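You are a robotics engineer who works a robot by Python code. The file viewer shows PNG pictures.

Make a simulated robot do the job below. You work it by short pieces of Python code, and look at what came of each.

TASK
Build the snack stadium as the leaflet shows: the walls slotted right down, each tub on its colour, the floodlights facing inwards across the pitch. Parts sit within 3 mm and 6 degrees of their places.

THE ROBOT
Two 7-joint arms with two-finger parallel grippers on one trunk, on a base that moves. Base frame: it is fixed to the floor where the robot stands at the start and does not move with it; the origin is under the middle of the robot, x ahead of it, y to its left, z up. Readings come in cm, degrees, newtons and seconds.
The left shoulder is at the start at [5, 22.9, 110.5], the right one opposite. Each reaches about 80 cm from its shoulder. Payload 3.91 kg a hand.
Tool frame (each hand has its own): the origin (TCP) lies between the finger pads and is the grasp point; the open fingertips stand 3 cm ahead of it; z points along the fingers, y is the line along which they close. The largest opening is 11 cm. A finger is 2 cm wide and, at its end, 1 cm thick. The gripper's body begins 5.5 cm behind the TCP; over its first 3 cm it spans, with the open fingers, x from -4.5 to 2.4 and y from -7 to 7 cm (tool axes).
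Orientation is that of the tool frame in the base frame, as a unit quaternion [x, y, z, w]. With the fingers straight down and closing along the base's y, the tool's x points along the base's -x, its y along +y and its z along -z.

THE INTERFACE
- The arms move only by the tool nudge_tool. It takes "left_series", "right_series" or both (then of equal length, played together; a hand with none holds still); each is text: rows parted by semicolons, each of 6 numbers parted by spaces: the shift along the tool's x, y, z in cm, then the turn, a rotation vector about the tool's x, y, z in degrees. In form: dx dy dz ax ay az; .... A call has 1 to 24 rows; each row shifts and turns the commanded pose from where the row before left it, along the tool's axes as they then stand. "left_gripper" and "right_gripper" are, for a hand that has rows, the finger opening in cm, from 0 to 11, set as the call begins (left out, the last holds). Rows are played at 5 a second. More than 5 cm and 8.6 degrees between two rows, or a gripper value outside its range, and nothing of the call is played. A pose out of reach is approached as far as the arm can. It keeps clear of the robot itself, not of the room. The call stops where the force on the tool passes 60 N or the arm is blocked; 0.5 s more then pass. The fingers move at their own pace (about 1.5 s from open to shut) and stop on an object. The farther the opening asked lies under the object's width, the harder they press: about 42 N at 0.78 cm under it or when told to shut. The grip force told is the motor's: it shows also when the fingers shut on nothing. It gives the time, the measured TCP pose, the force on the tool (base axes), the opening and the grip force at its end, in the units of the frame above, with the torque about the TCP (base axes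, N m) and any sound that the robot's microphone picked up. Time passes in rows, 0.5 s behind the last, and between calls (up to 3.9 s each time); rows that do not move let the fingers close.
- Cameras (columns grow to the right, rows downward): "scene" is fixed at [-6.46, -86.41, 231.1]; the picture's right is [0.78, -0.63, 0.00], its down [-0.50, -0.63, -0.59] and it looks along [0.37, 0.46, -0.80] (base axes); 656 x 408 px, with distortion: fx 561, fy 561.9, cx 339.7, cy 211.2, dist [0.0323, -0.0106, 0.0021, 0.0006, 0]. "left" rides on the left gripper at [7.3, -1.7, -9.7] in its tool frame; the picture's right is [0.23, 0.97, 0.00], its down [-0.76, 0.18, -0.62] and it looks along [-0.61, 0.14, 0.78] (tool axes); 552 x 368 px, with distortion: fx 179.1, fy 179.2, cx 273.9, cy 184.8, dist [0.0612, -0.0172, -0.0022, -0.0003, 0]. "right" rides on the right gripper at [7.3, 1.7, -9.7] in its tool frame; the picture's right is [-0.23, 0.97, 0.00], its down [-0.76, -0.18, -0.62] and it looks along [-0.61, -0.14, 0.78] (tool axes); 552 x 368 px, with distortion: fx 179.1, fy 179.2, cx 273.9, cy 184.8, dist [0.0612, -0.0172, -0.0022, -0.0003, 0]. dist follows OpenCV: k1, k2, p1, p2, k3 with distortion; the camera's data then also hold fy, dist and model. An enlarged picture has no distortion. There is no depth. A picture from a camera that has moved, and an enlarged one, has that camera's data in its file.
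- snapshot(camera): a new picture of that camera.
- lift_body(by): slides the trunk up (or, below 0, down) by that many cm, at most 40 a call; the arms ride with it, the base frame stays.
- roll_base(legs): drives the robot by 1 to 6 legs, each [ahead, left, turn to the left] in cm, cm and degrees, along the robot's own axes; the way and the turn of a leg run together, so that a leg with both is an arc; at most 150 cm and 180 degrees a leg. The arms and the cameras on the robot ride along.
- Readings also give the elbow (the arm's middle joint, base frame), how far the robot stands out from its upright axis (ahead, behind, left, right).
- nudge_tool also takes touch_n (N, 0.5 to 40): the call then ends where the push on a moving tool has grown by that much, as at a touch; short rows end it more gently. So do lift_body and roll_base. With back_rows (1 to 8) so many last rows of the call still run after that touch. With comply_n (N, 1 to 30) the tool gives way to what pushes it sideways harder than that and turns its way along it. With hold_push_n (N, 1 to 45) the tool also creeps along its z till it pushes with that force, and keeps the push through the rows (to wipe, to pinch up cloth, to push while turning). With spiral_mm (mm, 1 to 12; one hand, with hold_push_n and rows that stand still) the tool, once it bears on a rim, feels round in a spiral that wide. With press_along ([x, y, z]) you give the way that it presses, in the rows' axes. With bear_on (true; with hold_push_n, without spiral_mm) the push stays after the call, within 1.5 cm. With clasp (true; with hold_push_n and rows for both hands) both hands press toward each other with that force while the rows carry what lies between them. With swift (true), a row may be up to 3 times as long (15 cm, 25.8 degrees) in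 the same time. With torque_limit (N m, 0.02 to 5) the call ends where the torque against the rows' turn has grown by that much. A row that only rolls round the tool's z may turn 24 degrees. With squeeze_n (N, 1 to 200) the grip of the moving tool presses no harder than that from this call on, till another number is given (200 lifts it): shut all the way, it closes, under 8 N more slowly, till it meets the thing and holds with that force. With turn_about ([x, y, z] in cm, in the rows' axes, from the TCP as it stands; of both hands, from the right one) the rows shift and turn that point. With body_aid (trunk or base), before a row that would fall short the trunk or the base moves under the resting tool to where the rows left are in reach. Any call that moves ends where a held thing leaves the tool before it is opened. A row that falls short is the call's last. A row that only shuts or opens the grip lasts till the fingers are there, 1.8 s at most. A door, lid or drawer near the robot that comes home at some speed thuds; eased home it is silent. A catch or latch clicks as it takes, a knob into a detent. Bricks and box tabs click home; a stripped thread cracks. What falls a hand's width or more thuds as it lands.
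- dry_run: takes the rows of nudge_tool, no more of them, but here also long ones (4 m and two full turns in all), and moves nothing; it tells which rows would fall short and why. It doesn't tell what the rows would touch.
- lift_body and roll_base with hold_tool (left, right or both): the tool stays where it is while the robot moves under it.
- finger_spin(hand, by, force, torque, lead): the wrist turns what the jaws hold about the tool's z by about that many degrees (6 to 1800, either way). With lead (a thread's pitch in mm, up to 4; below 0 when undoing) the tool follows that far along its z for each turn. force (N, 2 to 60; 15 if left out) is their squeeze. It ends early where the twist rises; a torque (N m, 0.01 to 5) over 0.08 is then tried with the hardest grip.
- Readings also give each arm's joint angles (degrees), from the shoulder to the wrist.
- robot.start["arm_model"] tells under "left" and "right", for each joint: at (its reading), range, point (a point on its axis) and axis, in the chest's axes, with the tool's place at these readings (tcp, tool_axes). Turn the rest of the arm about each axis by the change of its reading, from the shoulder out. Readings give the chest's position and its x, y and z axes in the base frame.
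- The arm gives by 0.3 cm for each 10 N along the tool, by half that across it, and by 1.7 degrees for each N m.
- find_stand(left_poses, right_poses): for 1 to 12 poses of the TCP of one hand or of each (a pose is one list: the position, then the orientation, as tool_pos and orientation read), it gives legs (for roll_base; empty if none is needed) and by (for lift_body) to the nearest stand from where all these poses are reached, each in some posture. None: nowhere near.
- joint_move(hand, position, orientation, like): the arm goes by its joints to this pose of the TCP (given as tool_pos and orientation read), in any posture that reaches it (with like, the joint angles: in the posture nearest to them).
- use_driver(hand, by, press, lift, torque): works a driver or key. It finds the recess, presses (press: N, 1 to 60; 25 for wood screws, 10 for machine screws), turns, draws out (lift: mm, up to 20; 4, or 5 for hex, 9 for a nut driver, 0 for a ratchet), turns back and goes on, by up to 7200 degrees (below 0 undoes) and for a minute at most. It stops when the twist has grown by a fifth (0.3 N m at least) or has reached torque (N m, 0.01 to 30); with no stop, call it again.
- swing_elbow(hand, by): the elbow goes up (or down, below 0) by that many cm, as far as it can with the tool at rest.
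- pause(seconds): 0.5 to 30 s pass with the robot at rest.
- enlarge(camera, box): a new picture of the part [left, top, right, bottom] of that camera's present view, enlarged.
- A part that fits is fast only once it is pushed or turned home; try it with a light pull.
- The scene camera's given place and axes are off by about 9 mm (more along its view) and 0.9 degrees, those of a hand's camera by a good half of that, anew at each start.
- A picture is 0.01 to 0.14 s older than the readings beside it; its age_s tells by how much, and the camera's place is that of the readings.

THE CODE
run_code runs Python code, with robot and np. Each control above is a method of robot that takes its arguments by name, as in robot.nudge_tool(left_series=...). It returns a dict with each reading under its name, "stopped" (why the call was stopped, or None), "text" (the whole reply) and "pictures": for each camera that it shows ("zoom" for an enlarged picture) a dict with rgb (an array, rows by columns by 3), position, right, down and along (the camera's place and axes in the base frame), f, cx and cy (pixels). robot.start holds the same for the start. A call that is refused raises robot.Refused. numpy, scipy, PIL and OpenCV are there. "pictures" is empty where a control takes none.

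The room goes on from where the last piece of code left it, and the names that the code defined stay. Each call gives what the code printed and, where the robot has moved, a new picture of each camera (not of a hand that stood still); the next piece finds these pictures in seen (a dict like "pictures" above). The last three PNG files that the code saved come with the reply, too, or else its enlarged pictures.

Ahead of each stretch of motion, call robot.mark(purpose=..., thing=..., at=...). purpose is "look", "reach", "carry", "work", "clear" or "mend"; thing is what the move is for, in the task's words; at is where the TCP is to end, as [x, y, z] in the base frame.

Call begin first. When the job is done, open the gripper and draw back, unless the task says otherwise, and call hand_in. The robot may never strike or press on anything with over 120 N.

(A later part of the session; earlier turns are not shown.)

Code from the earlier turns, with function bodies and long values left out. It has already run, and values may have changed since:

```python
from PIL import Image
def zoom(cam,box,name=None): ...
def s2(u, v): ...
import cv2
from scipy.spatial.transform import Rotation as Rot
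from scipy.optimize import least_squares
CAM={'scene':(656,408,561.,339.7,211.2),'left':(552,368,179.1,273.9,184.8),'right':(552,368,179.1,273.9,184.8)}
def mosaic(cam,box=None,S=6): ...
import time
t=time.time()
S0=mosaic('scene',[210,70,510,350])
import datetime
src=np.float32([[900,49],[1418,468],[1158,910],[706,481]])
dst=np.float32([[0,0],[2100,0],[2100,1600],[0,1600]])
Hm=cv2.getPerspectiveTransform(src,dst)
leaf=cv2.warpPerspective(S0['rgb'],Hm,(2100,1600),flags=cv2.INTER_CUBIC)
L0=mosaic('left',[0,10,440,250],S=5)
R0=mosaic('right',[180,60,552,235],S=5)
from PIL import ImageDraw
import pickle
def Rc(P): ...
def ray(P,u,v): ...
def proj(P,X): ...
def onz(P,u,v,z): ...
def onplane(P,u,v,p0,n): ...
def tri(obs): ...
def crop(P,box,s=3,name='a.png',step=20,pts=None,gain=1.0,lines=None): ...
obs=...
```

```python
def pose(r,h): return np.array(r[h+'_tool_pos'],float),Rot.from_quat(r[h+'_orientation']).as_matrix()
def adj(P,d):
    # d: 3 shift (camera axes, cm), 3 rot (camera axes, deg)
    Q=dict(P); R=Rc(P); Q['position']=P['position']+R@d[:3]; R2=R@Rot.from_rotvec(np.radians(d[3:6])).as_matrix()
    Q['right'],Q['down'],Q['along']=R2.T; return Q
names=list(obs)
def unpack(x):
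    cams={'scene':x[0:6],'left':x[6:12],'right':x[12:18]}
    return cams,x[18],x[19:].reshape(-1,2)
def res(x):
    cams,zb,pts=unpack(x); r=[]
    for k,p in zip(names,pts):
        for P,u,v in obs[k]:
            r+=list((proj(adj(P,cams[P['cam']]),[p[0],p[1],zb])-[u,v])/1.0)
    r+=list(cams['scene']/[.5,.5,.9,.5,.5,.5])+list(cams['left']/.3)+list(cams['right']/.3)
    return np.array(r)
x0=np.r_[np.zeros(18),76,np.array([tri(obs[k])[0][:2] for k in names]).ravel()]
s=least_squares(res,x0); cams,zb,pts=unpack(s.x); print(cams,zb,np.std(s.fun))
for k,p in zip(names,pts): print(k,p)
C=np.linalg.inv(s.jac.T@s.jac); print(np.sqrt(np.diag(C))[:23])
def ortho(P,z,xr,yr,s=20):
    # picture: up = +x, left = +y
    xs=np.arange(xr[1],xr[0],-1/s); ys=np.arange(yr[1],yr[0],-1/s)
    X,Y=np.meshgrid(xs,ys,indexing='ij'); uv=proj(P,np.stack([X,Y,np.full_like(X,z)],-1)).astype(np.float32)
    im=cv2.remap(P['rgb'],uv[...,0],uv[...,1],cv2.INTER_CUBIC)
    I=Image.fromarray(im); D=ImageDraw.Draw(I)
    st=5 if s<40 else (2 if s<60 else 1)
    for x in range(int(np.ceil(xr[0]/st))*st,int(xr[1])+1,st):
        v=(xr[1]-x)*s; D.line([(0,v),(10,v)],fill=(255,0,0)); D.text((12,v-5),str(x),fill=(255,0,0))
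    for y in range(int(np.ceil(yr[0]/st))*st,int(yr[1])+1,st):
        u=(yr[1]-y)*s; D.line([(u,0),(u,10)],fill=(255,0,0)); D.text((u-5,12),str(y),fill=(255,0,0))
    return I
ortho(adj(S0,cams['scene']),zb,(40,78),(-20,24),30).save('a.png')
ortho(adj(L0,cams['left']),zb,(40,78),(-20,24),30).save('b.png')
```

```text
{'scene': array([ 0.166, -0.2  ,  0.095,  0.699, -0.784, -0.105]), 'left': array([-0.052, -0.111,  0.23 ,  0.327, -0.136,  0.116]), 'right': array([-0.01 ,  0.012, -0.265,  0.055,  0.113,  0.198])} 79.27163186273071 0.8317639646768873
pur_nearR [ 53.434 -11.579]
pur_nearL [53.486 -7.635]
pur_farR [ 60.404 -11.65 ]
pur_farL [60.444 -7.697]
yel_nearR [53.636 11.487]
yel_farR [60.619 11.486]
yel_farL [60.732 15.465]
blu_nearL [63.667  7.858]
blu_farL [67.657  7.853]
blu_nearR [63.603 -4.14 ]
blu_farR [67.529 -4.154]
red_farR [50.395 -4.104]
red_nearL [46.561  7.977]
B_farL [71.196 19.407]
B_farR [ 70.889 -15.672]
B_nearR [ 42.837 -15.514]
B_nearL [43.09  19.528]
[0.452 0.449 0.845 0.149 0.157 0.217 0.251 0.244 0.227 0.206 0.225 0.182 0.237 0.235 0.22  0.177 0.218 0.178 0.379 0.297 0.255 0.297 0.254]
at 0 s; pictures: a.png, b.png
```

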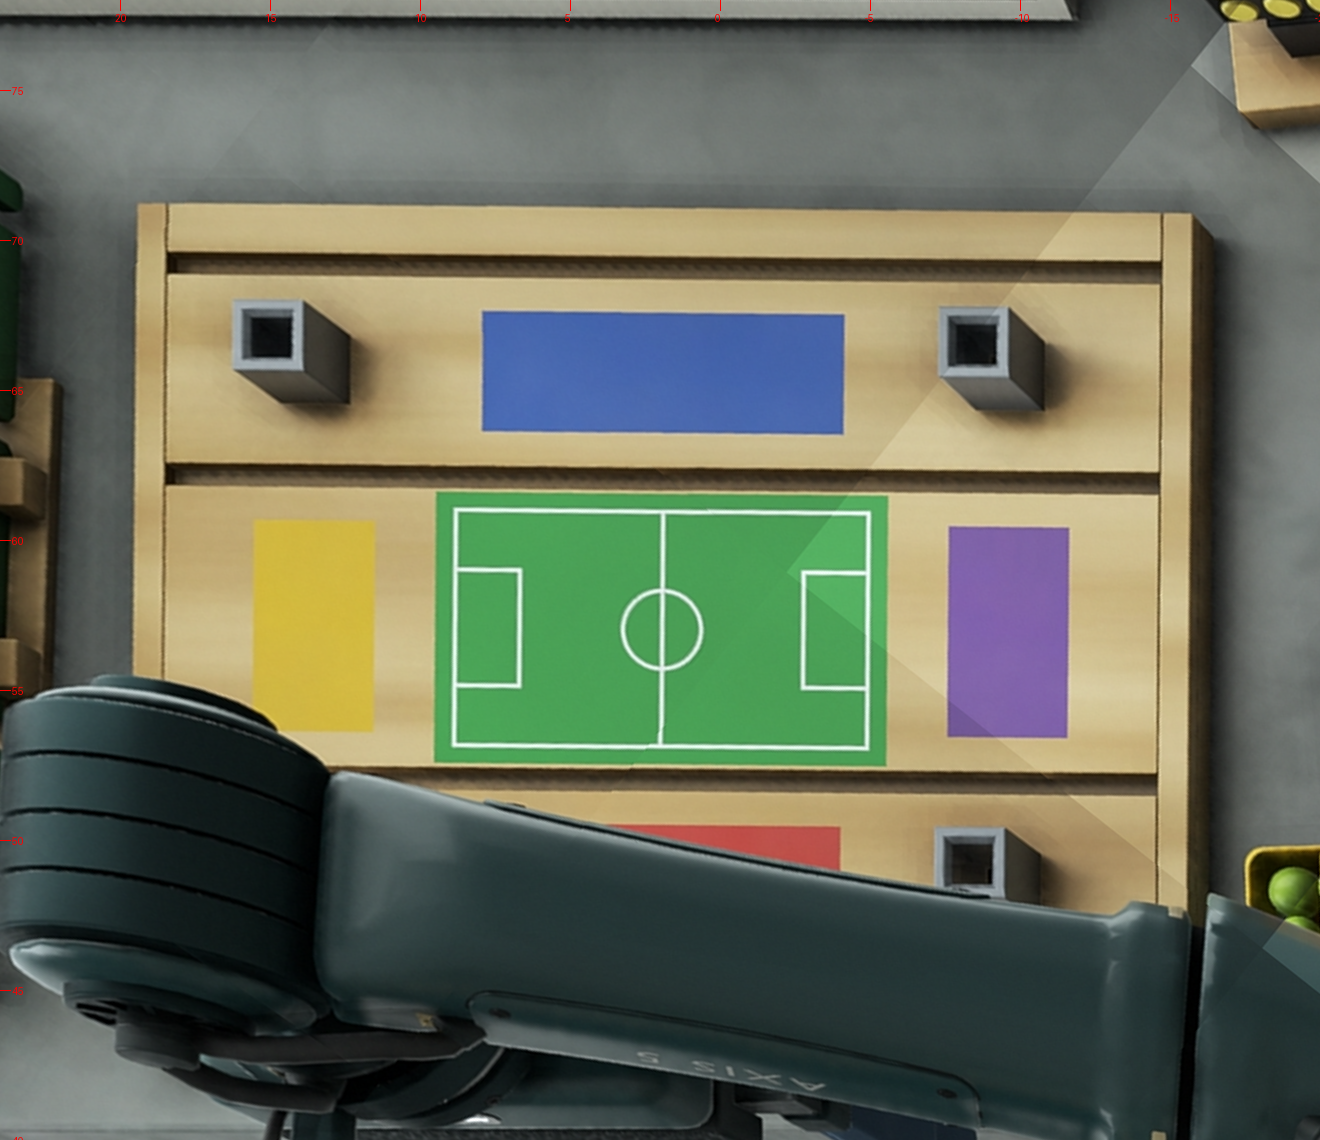

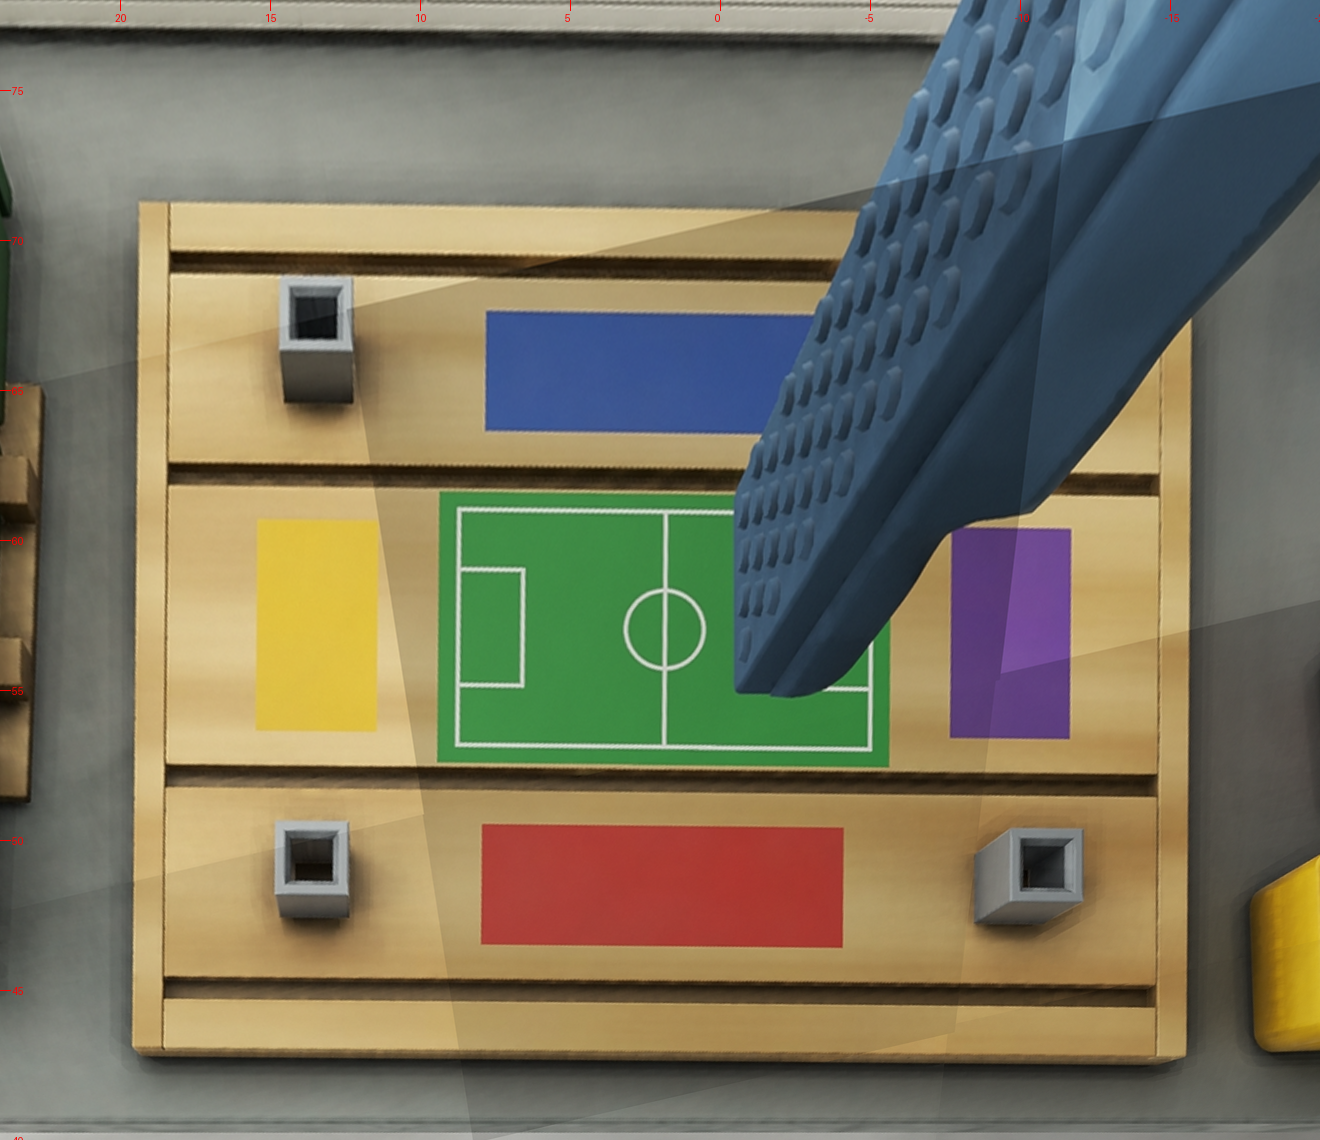

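```python
from scipy.ndimage import map_coordinates, gaussian_filter1d
def B2W(b,p):
    p=np.asarray(p,float); c,s=np.cos(np.radians(b[3])),np.sin(np.radians(b[3]))
    return np.stack([b[0]+c*p[...,0]-s*p[...,1],b[1]+s*p[...,0]+c*p[...,1],b[2]+p[...,2]],-1)
RECT={'blue':(8.5,0,2,6),'red':(-8.5,0,2,6),'yellow':(0,11.5,3.5,2),'purple':(0,-11.5,3.5,2),'green':(0,0,4.5,7.5)}
def hsv(c): return cv2.cvtColor(np.uint8([[np.clip(c,0,255)]]),cv2.COLOR_RGB2HSV)[0,0].astype(int)
def iscol(c,k):
    h,s,v=hsv(c)
    if k=='blue': return 103<=h<=120 and s>120 and v>60
    if k=='red': return (h<=6 or h>=174) and s>120 and v>70
    if k=='yellow': return 21<=h<=30 and s>160 and v>80
    if k=='purple': return 124<=h<=148 and s>70 and v>50
    if k=='green': return 55<=h<=75 and s>100 and v>60
    if k=='wood': return 13<=h<=27 and 50<s<165 and v>70
def samp(img,uv):
    return np.stack([map_coordinates(img[...,c],[uv[...,1],uv[...,0]],order=1,mode='constant') for c in range(3)],-1)
def board_edges(Q,b,rng=0.25,step=0.5):
    img=Q['rgb'].astype(np.float32); out=[]
    for k,(cx,cy,hx,hy) in RECT.items():
        for n,t,hn,ht in [((1,0),(0,1),hx,hy),((-1,0),(0,1),hx,hy),((0,1),(1,0),hy,hx),((0,-1),(1,0),hy,hx)]:
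            if k=='green' and n[0]!=0: continue
            n=np.array([*n,0.]); t=np.array([*t,0.])
            for a in np.arange(-ht+0.4,ht-0.39,step):
                p=np.array([cx,cy,0.])+n*hn+t*a
                ds=np.linspace(-rng-0.12,rng+0.12,61)
                Wp=B2W(b,p+ds[:,None]*n)
                if ((Wp[0]-Q['position'])@Q['along'])<2: continue
                uv=proj(Q,Wp)
                if uv.min()<2 or uv[:,0].max()>img.shape[1]-3 or uv[:,1].max()>img.shape[0]-3: continue
                c=samp(img,uv); ci,co=c[:5].mean(0),c[-5:].mean(0)
                if not(iscol(ci,k) and iscol(co,'wood')): continue
                w=(c-ci)@(co-ci)/((co-ci)@(co-ci))
                off=np.linalg.norm(c-ci-w[:,None]*(co-ci),axis=1)
                if off.max()>28 or w.min()<-.3 or w.max()>1.3: continue
                cr=np.where((w[:-1]<.5)&(w[1:]>=.5))[0]
                if len(cr)!=1: continue
                i=cr[0]; fr=(.5-w[i])/(w[i+1]-w[i])
                out.append((k,p,n,t,uv[i]+fr*(uv[i+1]-uv[i])))
    return out
def edge_res(Q,b,E,grow=0):
    if not E: return np.zeros(0)
    p=np.array([e[1] for e in E]); n=np.array([e[2] for e in E]); t=np.array([e[3] for e in E]); uv=np.array([e[4] for e in E])
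    a=proj(Q,B2W(b,p)); d=proj(Q,B2W(b,p+0.1*t))-a; d/=np.linalg.norm(d,axis=1)[:,None]
    nn=np.stack([-d[:,1],d[:,0]],1); sg=np.sign(((proj(Q,B2W(b,p+0.1*n))-a)*nn).sum(1))
    return ((uv-a)*nn).sum(1)*sg-grow
board=np.array([57.03,1.9,zb,-0.4]); CAL={k:v.copy() for k,v in cams.items()}
VIEWS=[]
def addview(P,rng=0.25):
    E=board_edges(adj(P,CAL[P['cam']]),board,rng)
    V={k:v for k,v in P.items() if k!='rgb'}; V['E']=E; VIEWS.append(V); print(P['cam'],len(E),'edge pts')
for P in (S0,L0,R0): addview(P)
for V in VIEWS:
    # free pose fit, to check the model dims
    f=lambda x: np.r_[edge_res(adj(V,x[:6]),board,V['E'],x[6]),x[:6]*0.01]
    s=least_squares(f,np.r_[CAL[V['cam']],0],loss='soft_l1',f_scale=.5); print(V['cam'],s.x,np.std(s.fun))
    r=s.fun[:-6]; d={}
    for e,q in zip(V['E'],r): d.setdefault((e[0],tuple(e[2][:2].astype(int).tolist())),[]).append(q)
    print({k:round(float(np.mean(v)),2) for k,v in d.items()})
```

```text
scene 169 edge pts
left 182 edge pts
right 76 edge pts
scene [ 0.042 -0.603  0.886  0.555 -0.746 -0.211 -0.109] 0.10370643750034779
{('blue', (1, 0)): -0.01, ('blue', (-1, 0)): -0.04, ('blue', (0, 1)): -0.12, ('blue', (0, -1)): -0.06, ('red', (1, 0)): 0.06, ('red', (0, -1)): -0.1, ('yellow', (1, 0)): 0.08, ('yellow', (-1, 0)): 0.23, ('yellow', (0, 1)): 0.15, ('yellow', (0, -1)): 0.03, ('purple', (1, 0)): -0.04, ('purple', (-1, 0)): 0.04, ('purple', (0, 1)): -0.01, ('purple', (0, -1)): 0.05, ('green', (0, 1)): -0.1, ('green', (0, -1)): -0.08}
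left [ 0.147 -0.279  0.597  0.298 -0.402 -0.158 -0.167] 0.07561611145805548
{('blue', (1, 0)): -0.04, ('blue', (-1, 0)): -0.03, ('blue', (0, 1)): -0.05, ('red', (1, 0)): -0.04, ('red', (-1, 0)): -0.04, ('red', (0, 1)): 0.05, ('red', (0, -1)): -0.01, ('yellow', (1, 0)): 0.09, ('yellow', (-1, 0)): 0.05, ('yellow', (0, 1)): 0.06, ('yellow', (0, -1)): 0.06, ('purple', (1, 0)): 0.13, ('purple', (-1, 0)): 0.07, ('purple', (0, 1)): -0.01, ('purple', (0, -1)): -0.02, ('green', (0, 1)): -0.03, ('green', (0, -1)): 0.04}
right [ 0.196 -0.558 -0.158 -0.433 -0.019  0.489 -0.083] 0.06691913878533547
{('red', (1, 0)): -0.04, ('red', (-1, 0)): -0.01, ('red', (0, 1)): -0.03, ('red', (0, -1)): -0.04, ('yellow', (-1, 0)): 0.03, ('yellow', (0, 1)): 0.03, ('yellow', (0, -1)): 0.03, ('purple', (-1, 0)): -0.04, ('purple', (0, -1)): -0.0, ('green', (0, 1)): -0.0, ('green', (0, -1)): 0.01}
at 0 s; pictures: none, as the robot has not moved
```

```python
def BA(verbose=True,sp=0.03,sa=0.05,extra=None):
    global board,CAL
    n=len(VIEWS)
    def f(x):
        cal={'scene':x[0:6],'left':x[6:12],'right':x[12:18]}; b=x[18:22]; r=[]
        for i,V in enumerate(VIEWS):
            d=x[22+6*i:28+6*i]
            Q=adj(V,cal[V['cam']]+(d if V['cam']!='scene' else 0))
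            bb=b+V.get('db',0)
            r.append(edge_res(Q,bb,V['E'],-0.12)/0.4); r.append(d/np.r_[[sp]*3,[sa]*3])
        r+= [cal['scene']/[.5,.5,.9,.5,.5,.5],cal['left']/.3,cal['right']/.3]
        if extra: r.append(extra(cal,b))
        return np.concatenate(r)
    x0=np.r_[CAL['scene'],CAL['left'],CAL['right'],board,np.concatenate([V.get('d',np.zeros(6)) for V in VIEWS])]
    s=least_squares(f,x0,loss='soft_l1',f_scale=2.); x=s.x
    CAL={'scene':x[0:6],'left':x[6:12],'right':x[12:18]}; board=x[18:22]
    for i,V in enumerate(VIEWS): V['d']=x[22+6*i:28+6*i]
    sd=np.sqrt(np.diag(np.linalg.inv(s.jac.T@s.jac)))
    if verbose:
        for j,k in enumerate(CAL): print(k,CAL[k],'+-',sd[6*j:6*j+6])
        print('board',board,'+-',sd[18:22])
        for V in VIEWS: print('  ',V['cam'],len(V['E']),V['d'],round(float(np.std(edge_res(adj(V,CAL[V['cam']]+(V['d'] if V['cam']!='scene' else 0)),board+V.get('db',0),V['E']))),2) if V['E'] else '')
BA()
def A(P): return adj(P,CAL[P['cam']])
crop(S0,[20,270,740,830],2.4,'a.png',step=40)
crop(L0,[1400,450,2160,1130],2.2,'b.png',step=40,gain=1.3)
crop(R0,[1200,100,1810,800],2.2,'c.png',step=40,gain=1.3)
```

```text
scene [ 0.27  -0.645  0.494  0.575 -0.761 -0.253] +- [0.337 0.285 0.255 0.063 0.116 0.157]
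left [-0.126 -0.051  0.258  0.289 -0.351 -0.183] +- [0.217 0.218 0.246 0.062 0.134 0.155]
right [-0.067 -0.165 -0.362 -0.359  0.031  0.437] +- [0.211 0.216 0.243 0.122 0.137 0.159]
board [57.071  1.655 79.667 -0.356] +- [0.226 0.237 0.234 0.191]
   scene 169 [ 0.  0. -0. -0. -0.  0.] 0.11
   left 182 [-0.001 -0.001  0.002  0.007 -0.008 -0.005] 0.08
   right 76 [-0.001 -0.002 -0.003 -0.009  0.001  0.01 ] 0.08
at 0 s; pictures: a.png, b.png, c.png
```

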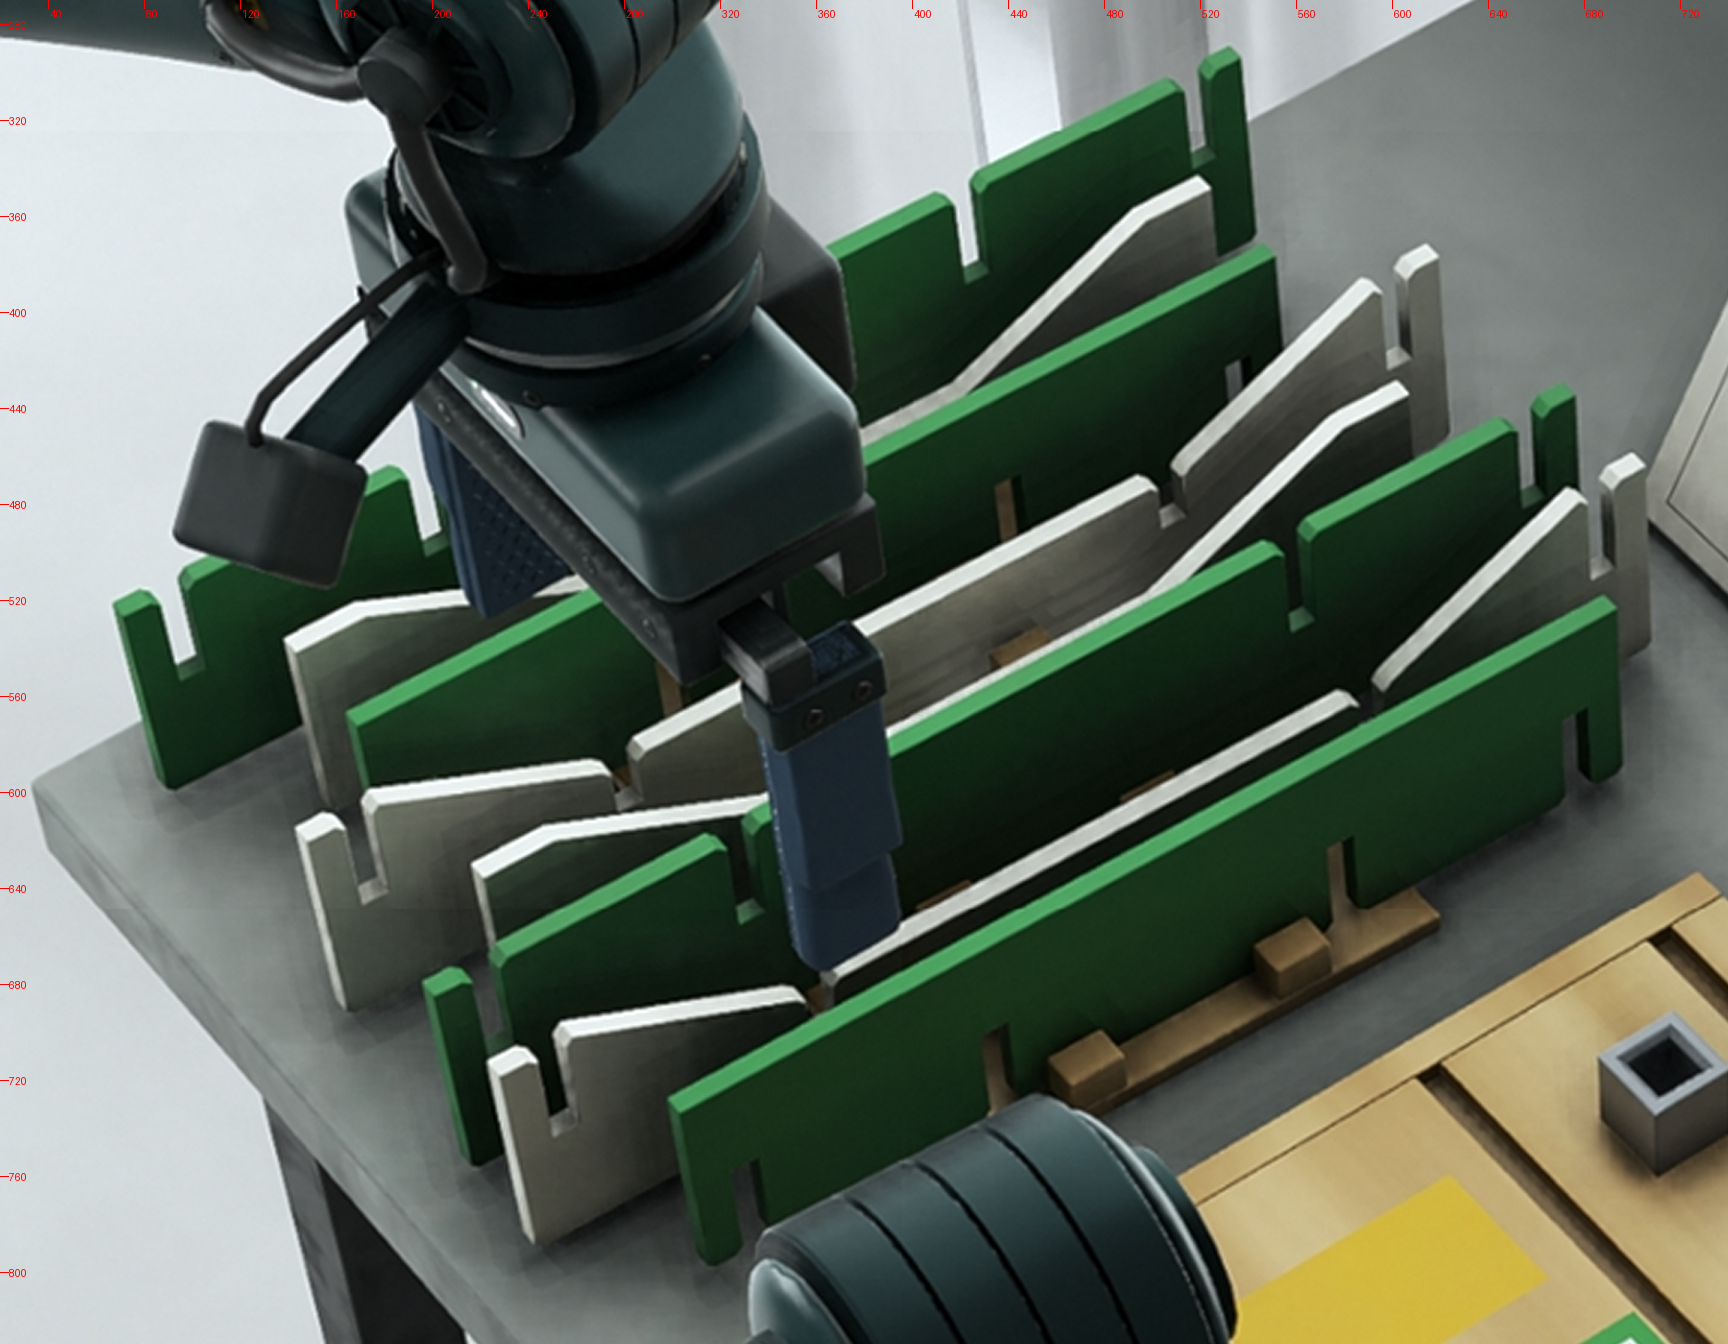

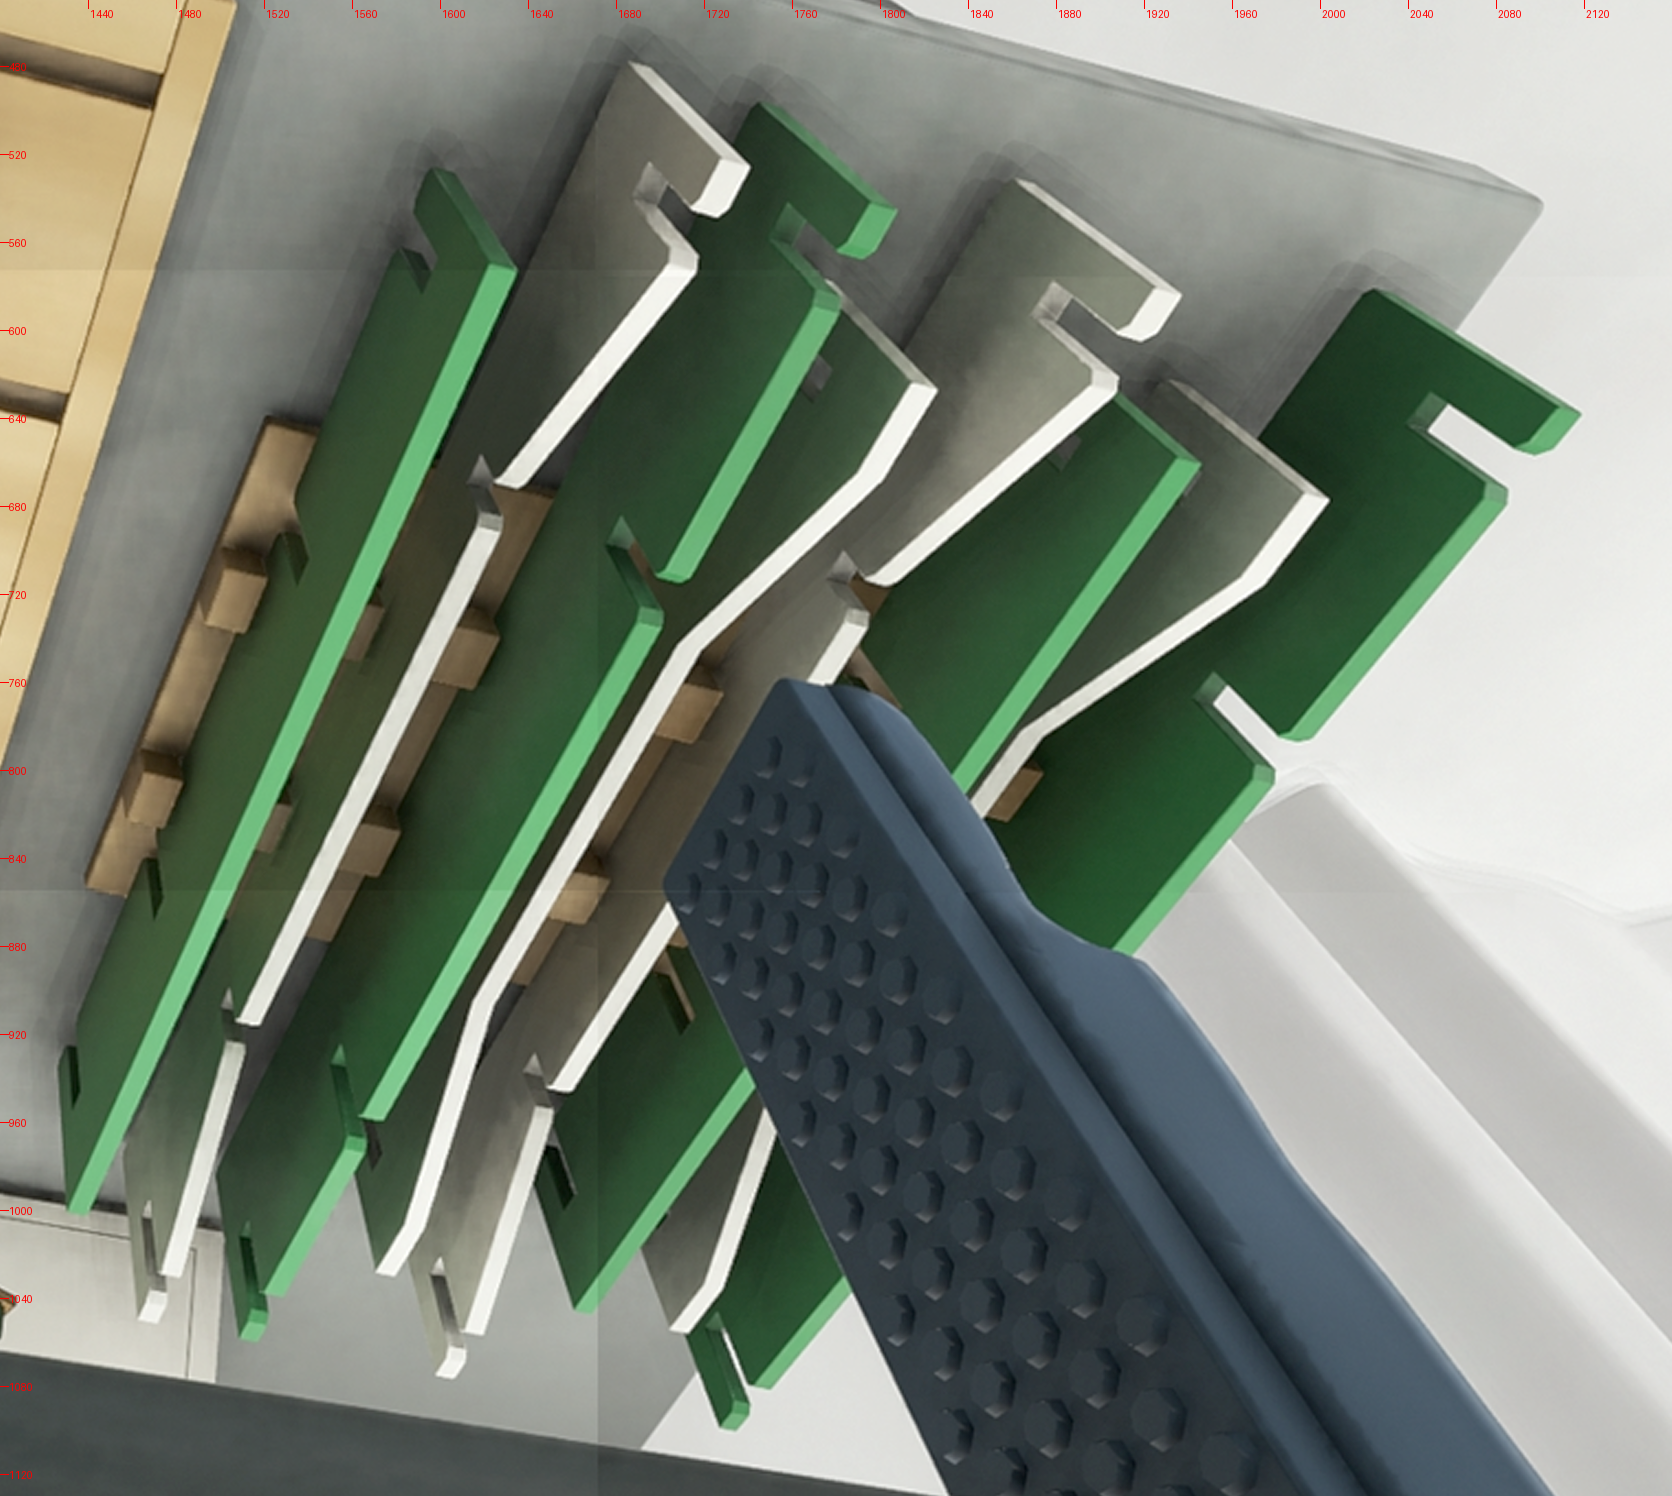

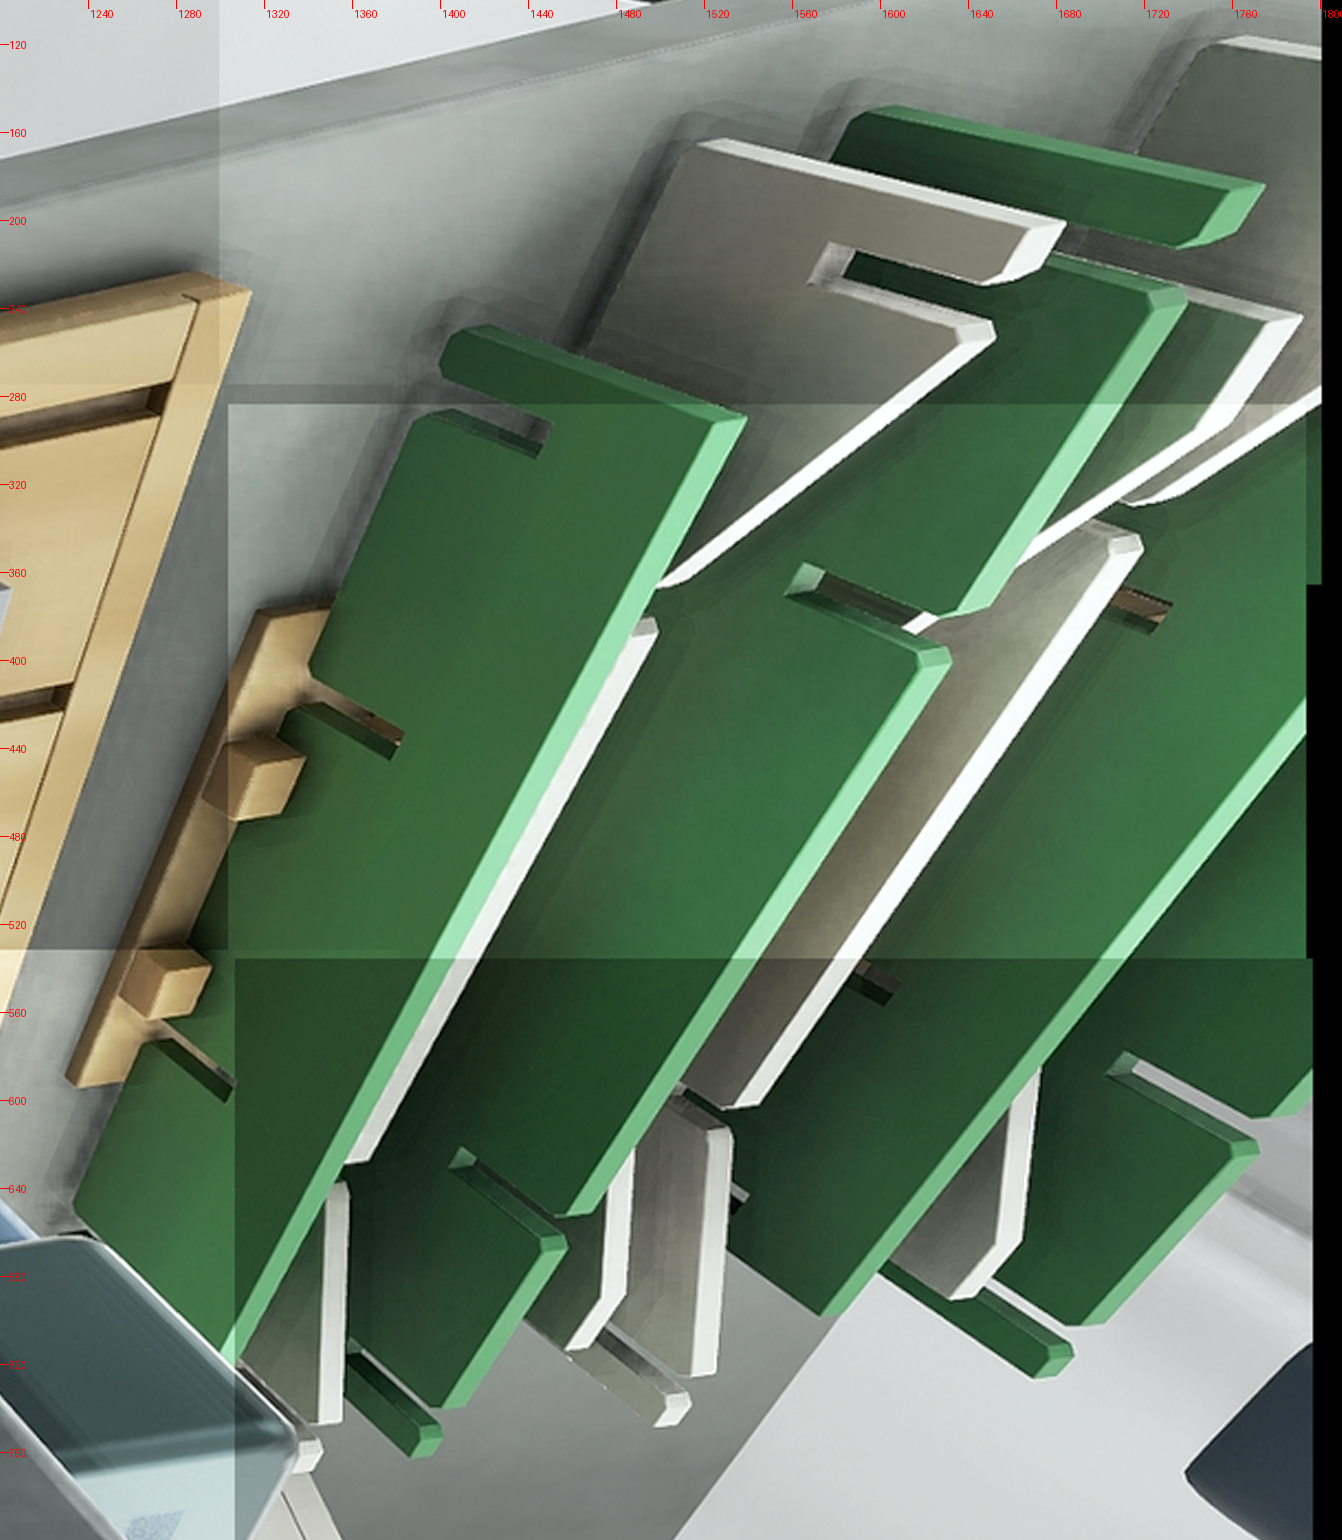

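```python
def s_(u,v): return (A(S0),20+u/2.4,270+v/2.4)
def l_(u,v): return (A(L0),1400+u/2.2,450+v/2.2)
def r_(u,v): return (A(R0),1200+u/2.2,100+v/2.2)
o={
'w1 top near -y':[s_(679,1111),l_(490,265),r_(714,421)],
'w1 top near +y':[s_(668,1099),l_(517,268),r_(747,417)],
'w1 top far -y':[s_(1616,608),l_(68,1211)],
'w1 top far +y':[s_(1604,596),l_(87,1214)],
'w2 top near -y':[s_(499,1067),l_(725,163),r_(1028,228)],
'w2 top near +y':[s_(488,1055),l_(750,166),r_(1066,222)],
'w2 top far -y':[s_(1646,464),l_(138,1319)],
'w3 top near -y':[s_(434,991),l_(870,205),r_(1229,192)],
'w3 top near +y':[s_(423,980),l_(897,210),r_(1266,185)],
'w3 top far -y':[s_(1577,395),l_(238,1337),r_(411,1457)],
'w4 top near -y':[s_(483,877),l_(912,383),r_(1267,321)],
'w4 top near +y':[s_(472,865),l_(937,389),r_(1303,315)],
'w4 top far -y':[s_(1409,393),l_(376,1272),r_(566,1350)],
'w5 top near -y':[s_(306,836),l_(1156,289)],
'w5 top near +y':[s_(295,825),l_(1181,295)],
'w5 top far -y':[s_(1439,255),l_(436,1374),r_(653,1426)],
'w6 top near -y':[s_(357,722),l_(1176,458)],
'w6 top far -y':[s_(1277,255),l_(574,1309),r_(820,1315)],
'w7 top near -y':[s_(295,651),l_(1305,493)],
'w7 top far -y':[s_(1211,187),l_(669,1330),r_(949,1299)],
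'w8 top near -y':[s_(124,614),l_(1558,407)],
'w8 top far -y':[s_(1241,57),l_(718,1427),r_(1034,1379)],
'rack near corner top':[l_(267,424),r_(265,617)],
'rack far corner top':[s_(1440,913),l_(85,886),r_(78,1087)],
'w2 bottom near':[s_(536,1245),l_(623,67),r_(690,147)],
'w2 mid top near':[s_(833,982),l_(478,530)],
'w4 low near':[l_(674,650)],
'table corner':[s_(33,786),l_(1543,203)],
}
for k,v in o.items():
    if len(v)>1: print(k,*tri(v))
```

```text
w1 top near -y [45.526 24.522 84.548] [0.05, 0.03, 0.03]
w1 top near +y [45.493 24.985 84.619] [0.02, 0.04, 0.02]
w1 top far -y [72.26  23.589 84.557] [0.01, 0.01]
w1 top far +y [72.306 24.139 84.498] [0.01, 0.01]
w2 top near -y [42.716 27.788 85.048] [0.13, 0.06, 0.07]
w2 top near +y [42.645 28.153 85.225] [0.11, 0.06, 0.05]
w2 top far -y [75.411 26.482 85.165] [0.01, 0.01]
w3 top near -y [42.754 30.642 85.186] [0.08, 0.04, 0.04]
w3 top near +y [42.727 31.112 85.228] [0.04, 0.03, 0.02]
w3 top far -y [75.478 29.463 85.167] [0.03, 0.02, 0.05]
w4 top near -y [45.831 33.536 84.517] [0.02, 0.01, 0.01]
w4 top near +y [45.817 34.021 84.57 ] [0.02, 0.01, 0.01]
w4 top far -y [72.556 32.563 84.613] [0.01, 0.01, 0.02]
w5 top near -y [42.769 36.168 85.846] [0.02, 0.02]
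w5 top near +y [42.832 36.871 85.567] [0.01, 0.01]
w5 top far -y [75.73  35.53  85.125] [0.02, 0.02, 0.0]
w6 top near -y [45.69  38.648 85.692] [0.01, 0.01]
w6 top far -y [72.841 38.654 84.5  ] [0.03, 0.02, 0.03]
w7 top near -y [45.966 42.133 85.021] [0.01, 0.01]
w7 top far -y [72.922 41.598 84.575] [0.01, 0.02, 0.03]
w8 top near -y [43.131 45.27  85.565] [0.03, 0.03]
w8 top far -y [75.912 44.398 85.251] [0.01, 0.01, 0.01]
rack near corner top [51.971 23.094 78.319] [0.01, 0.01]
rack far corner top [65.806 22.601 78.59 ] [0.05, 0.04, 0.03]
w2 bottom near [42.668 27.594 78.727] [0.06, 0.05, 0.02]
w2 mid top near [51.495 27.247 82.464] [0.13, 0.13]
table corner [40.892 48.632 77.889] [0.03, 0.03]
at 0 s; pictures: none, as the robot has not moved
```

```python
def planeview(P,o,eu,ev,ur,vr,s=40,gain=1.3,st=1):
    us=np.arange(ur[0],ur[1],1/s); vs=np.arange(vr[1],vr[0],-1/s)
    V,U=np.meshgrid(vs,us,indexing='ij')
    X=np.array(o)+U[...,None]*np.array(eu)+V[...,None]*np.array(ev)
    uv=proj(P,X).astype(np.float32); im=cv2.remap(P['rgb'],uv[...,0],uv[...,1],cv2.INTER_CUBIC)
    im=(255*(im/255.)**(1/gain)).astype(np.uint8)
    I=Image.fromarray(im); D=ImageDraw.Draw(I)
    for u in np.arange(np.ceil(ur[0]/st)*st,ur[1],st):
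        a=(u-ur[0])*s; D.line([(a,0),(a,8)],fill=(255,0,0)); D.text((a-4,9),'%g'%u,fill=(255,0,0))
    for v in np.arange(np.ceil(vr[0]/st)*st,vr[1],st):
        a=(vr[1]-v)*s; D.line([(0,a),(8,a)],fill=(255,0,0)); D.text((9,a-5),'%g'%v,fill=(255,0,0))
    return I
def vstack(Is,name):
    W=max(I.width for I in Is); O=Image.new('RGB',(W,sum(I.height+4 for I in Is))); y=0
    for I in Is: O.paste(I,(0,y)); y+=I.height+4
    O.save(name)
def hstack(Is,name):
    H=max(I.height for I in Is); O=Image.new('RGB',(sum(I.width+4 for I in Is),H)); x=0
    for I in Is: O.paste(I,(x,0)); x+=I.width+4
    O.save(name)
yaw=np.radians(-2.0); eu=np.array([np.cos(yaw),np.sin(yaw),0]); en=np.array([-np.sin(yaw),np.cos(yaw),0])
c1=np.array([58.9,24.05,78.58])
Is=[planeview(A(S0),c1+en*3*i,eu,[0,0,1],(-17.5,17.5),(-1,7.5),50) for i in (0,1,2)]
vstack(Is,'a.png')
Is=[planeview(A(S0),c1+en*3*i,eu,[0,0,1],(-17.5,17.5),(-1,7.5),50) for i in (3,4,7)]
vstack(Is,'b.png')
Is=[planeview(A(L0),c1+en*3*i,eu,[0,0,1],(-17.5,17.5),(-1,7.5),50) for i in (1,3,4)]
vstack(Is,'c.png')
```

```text
at 0 s; pictures: a.png, b.png, c.png
```

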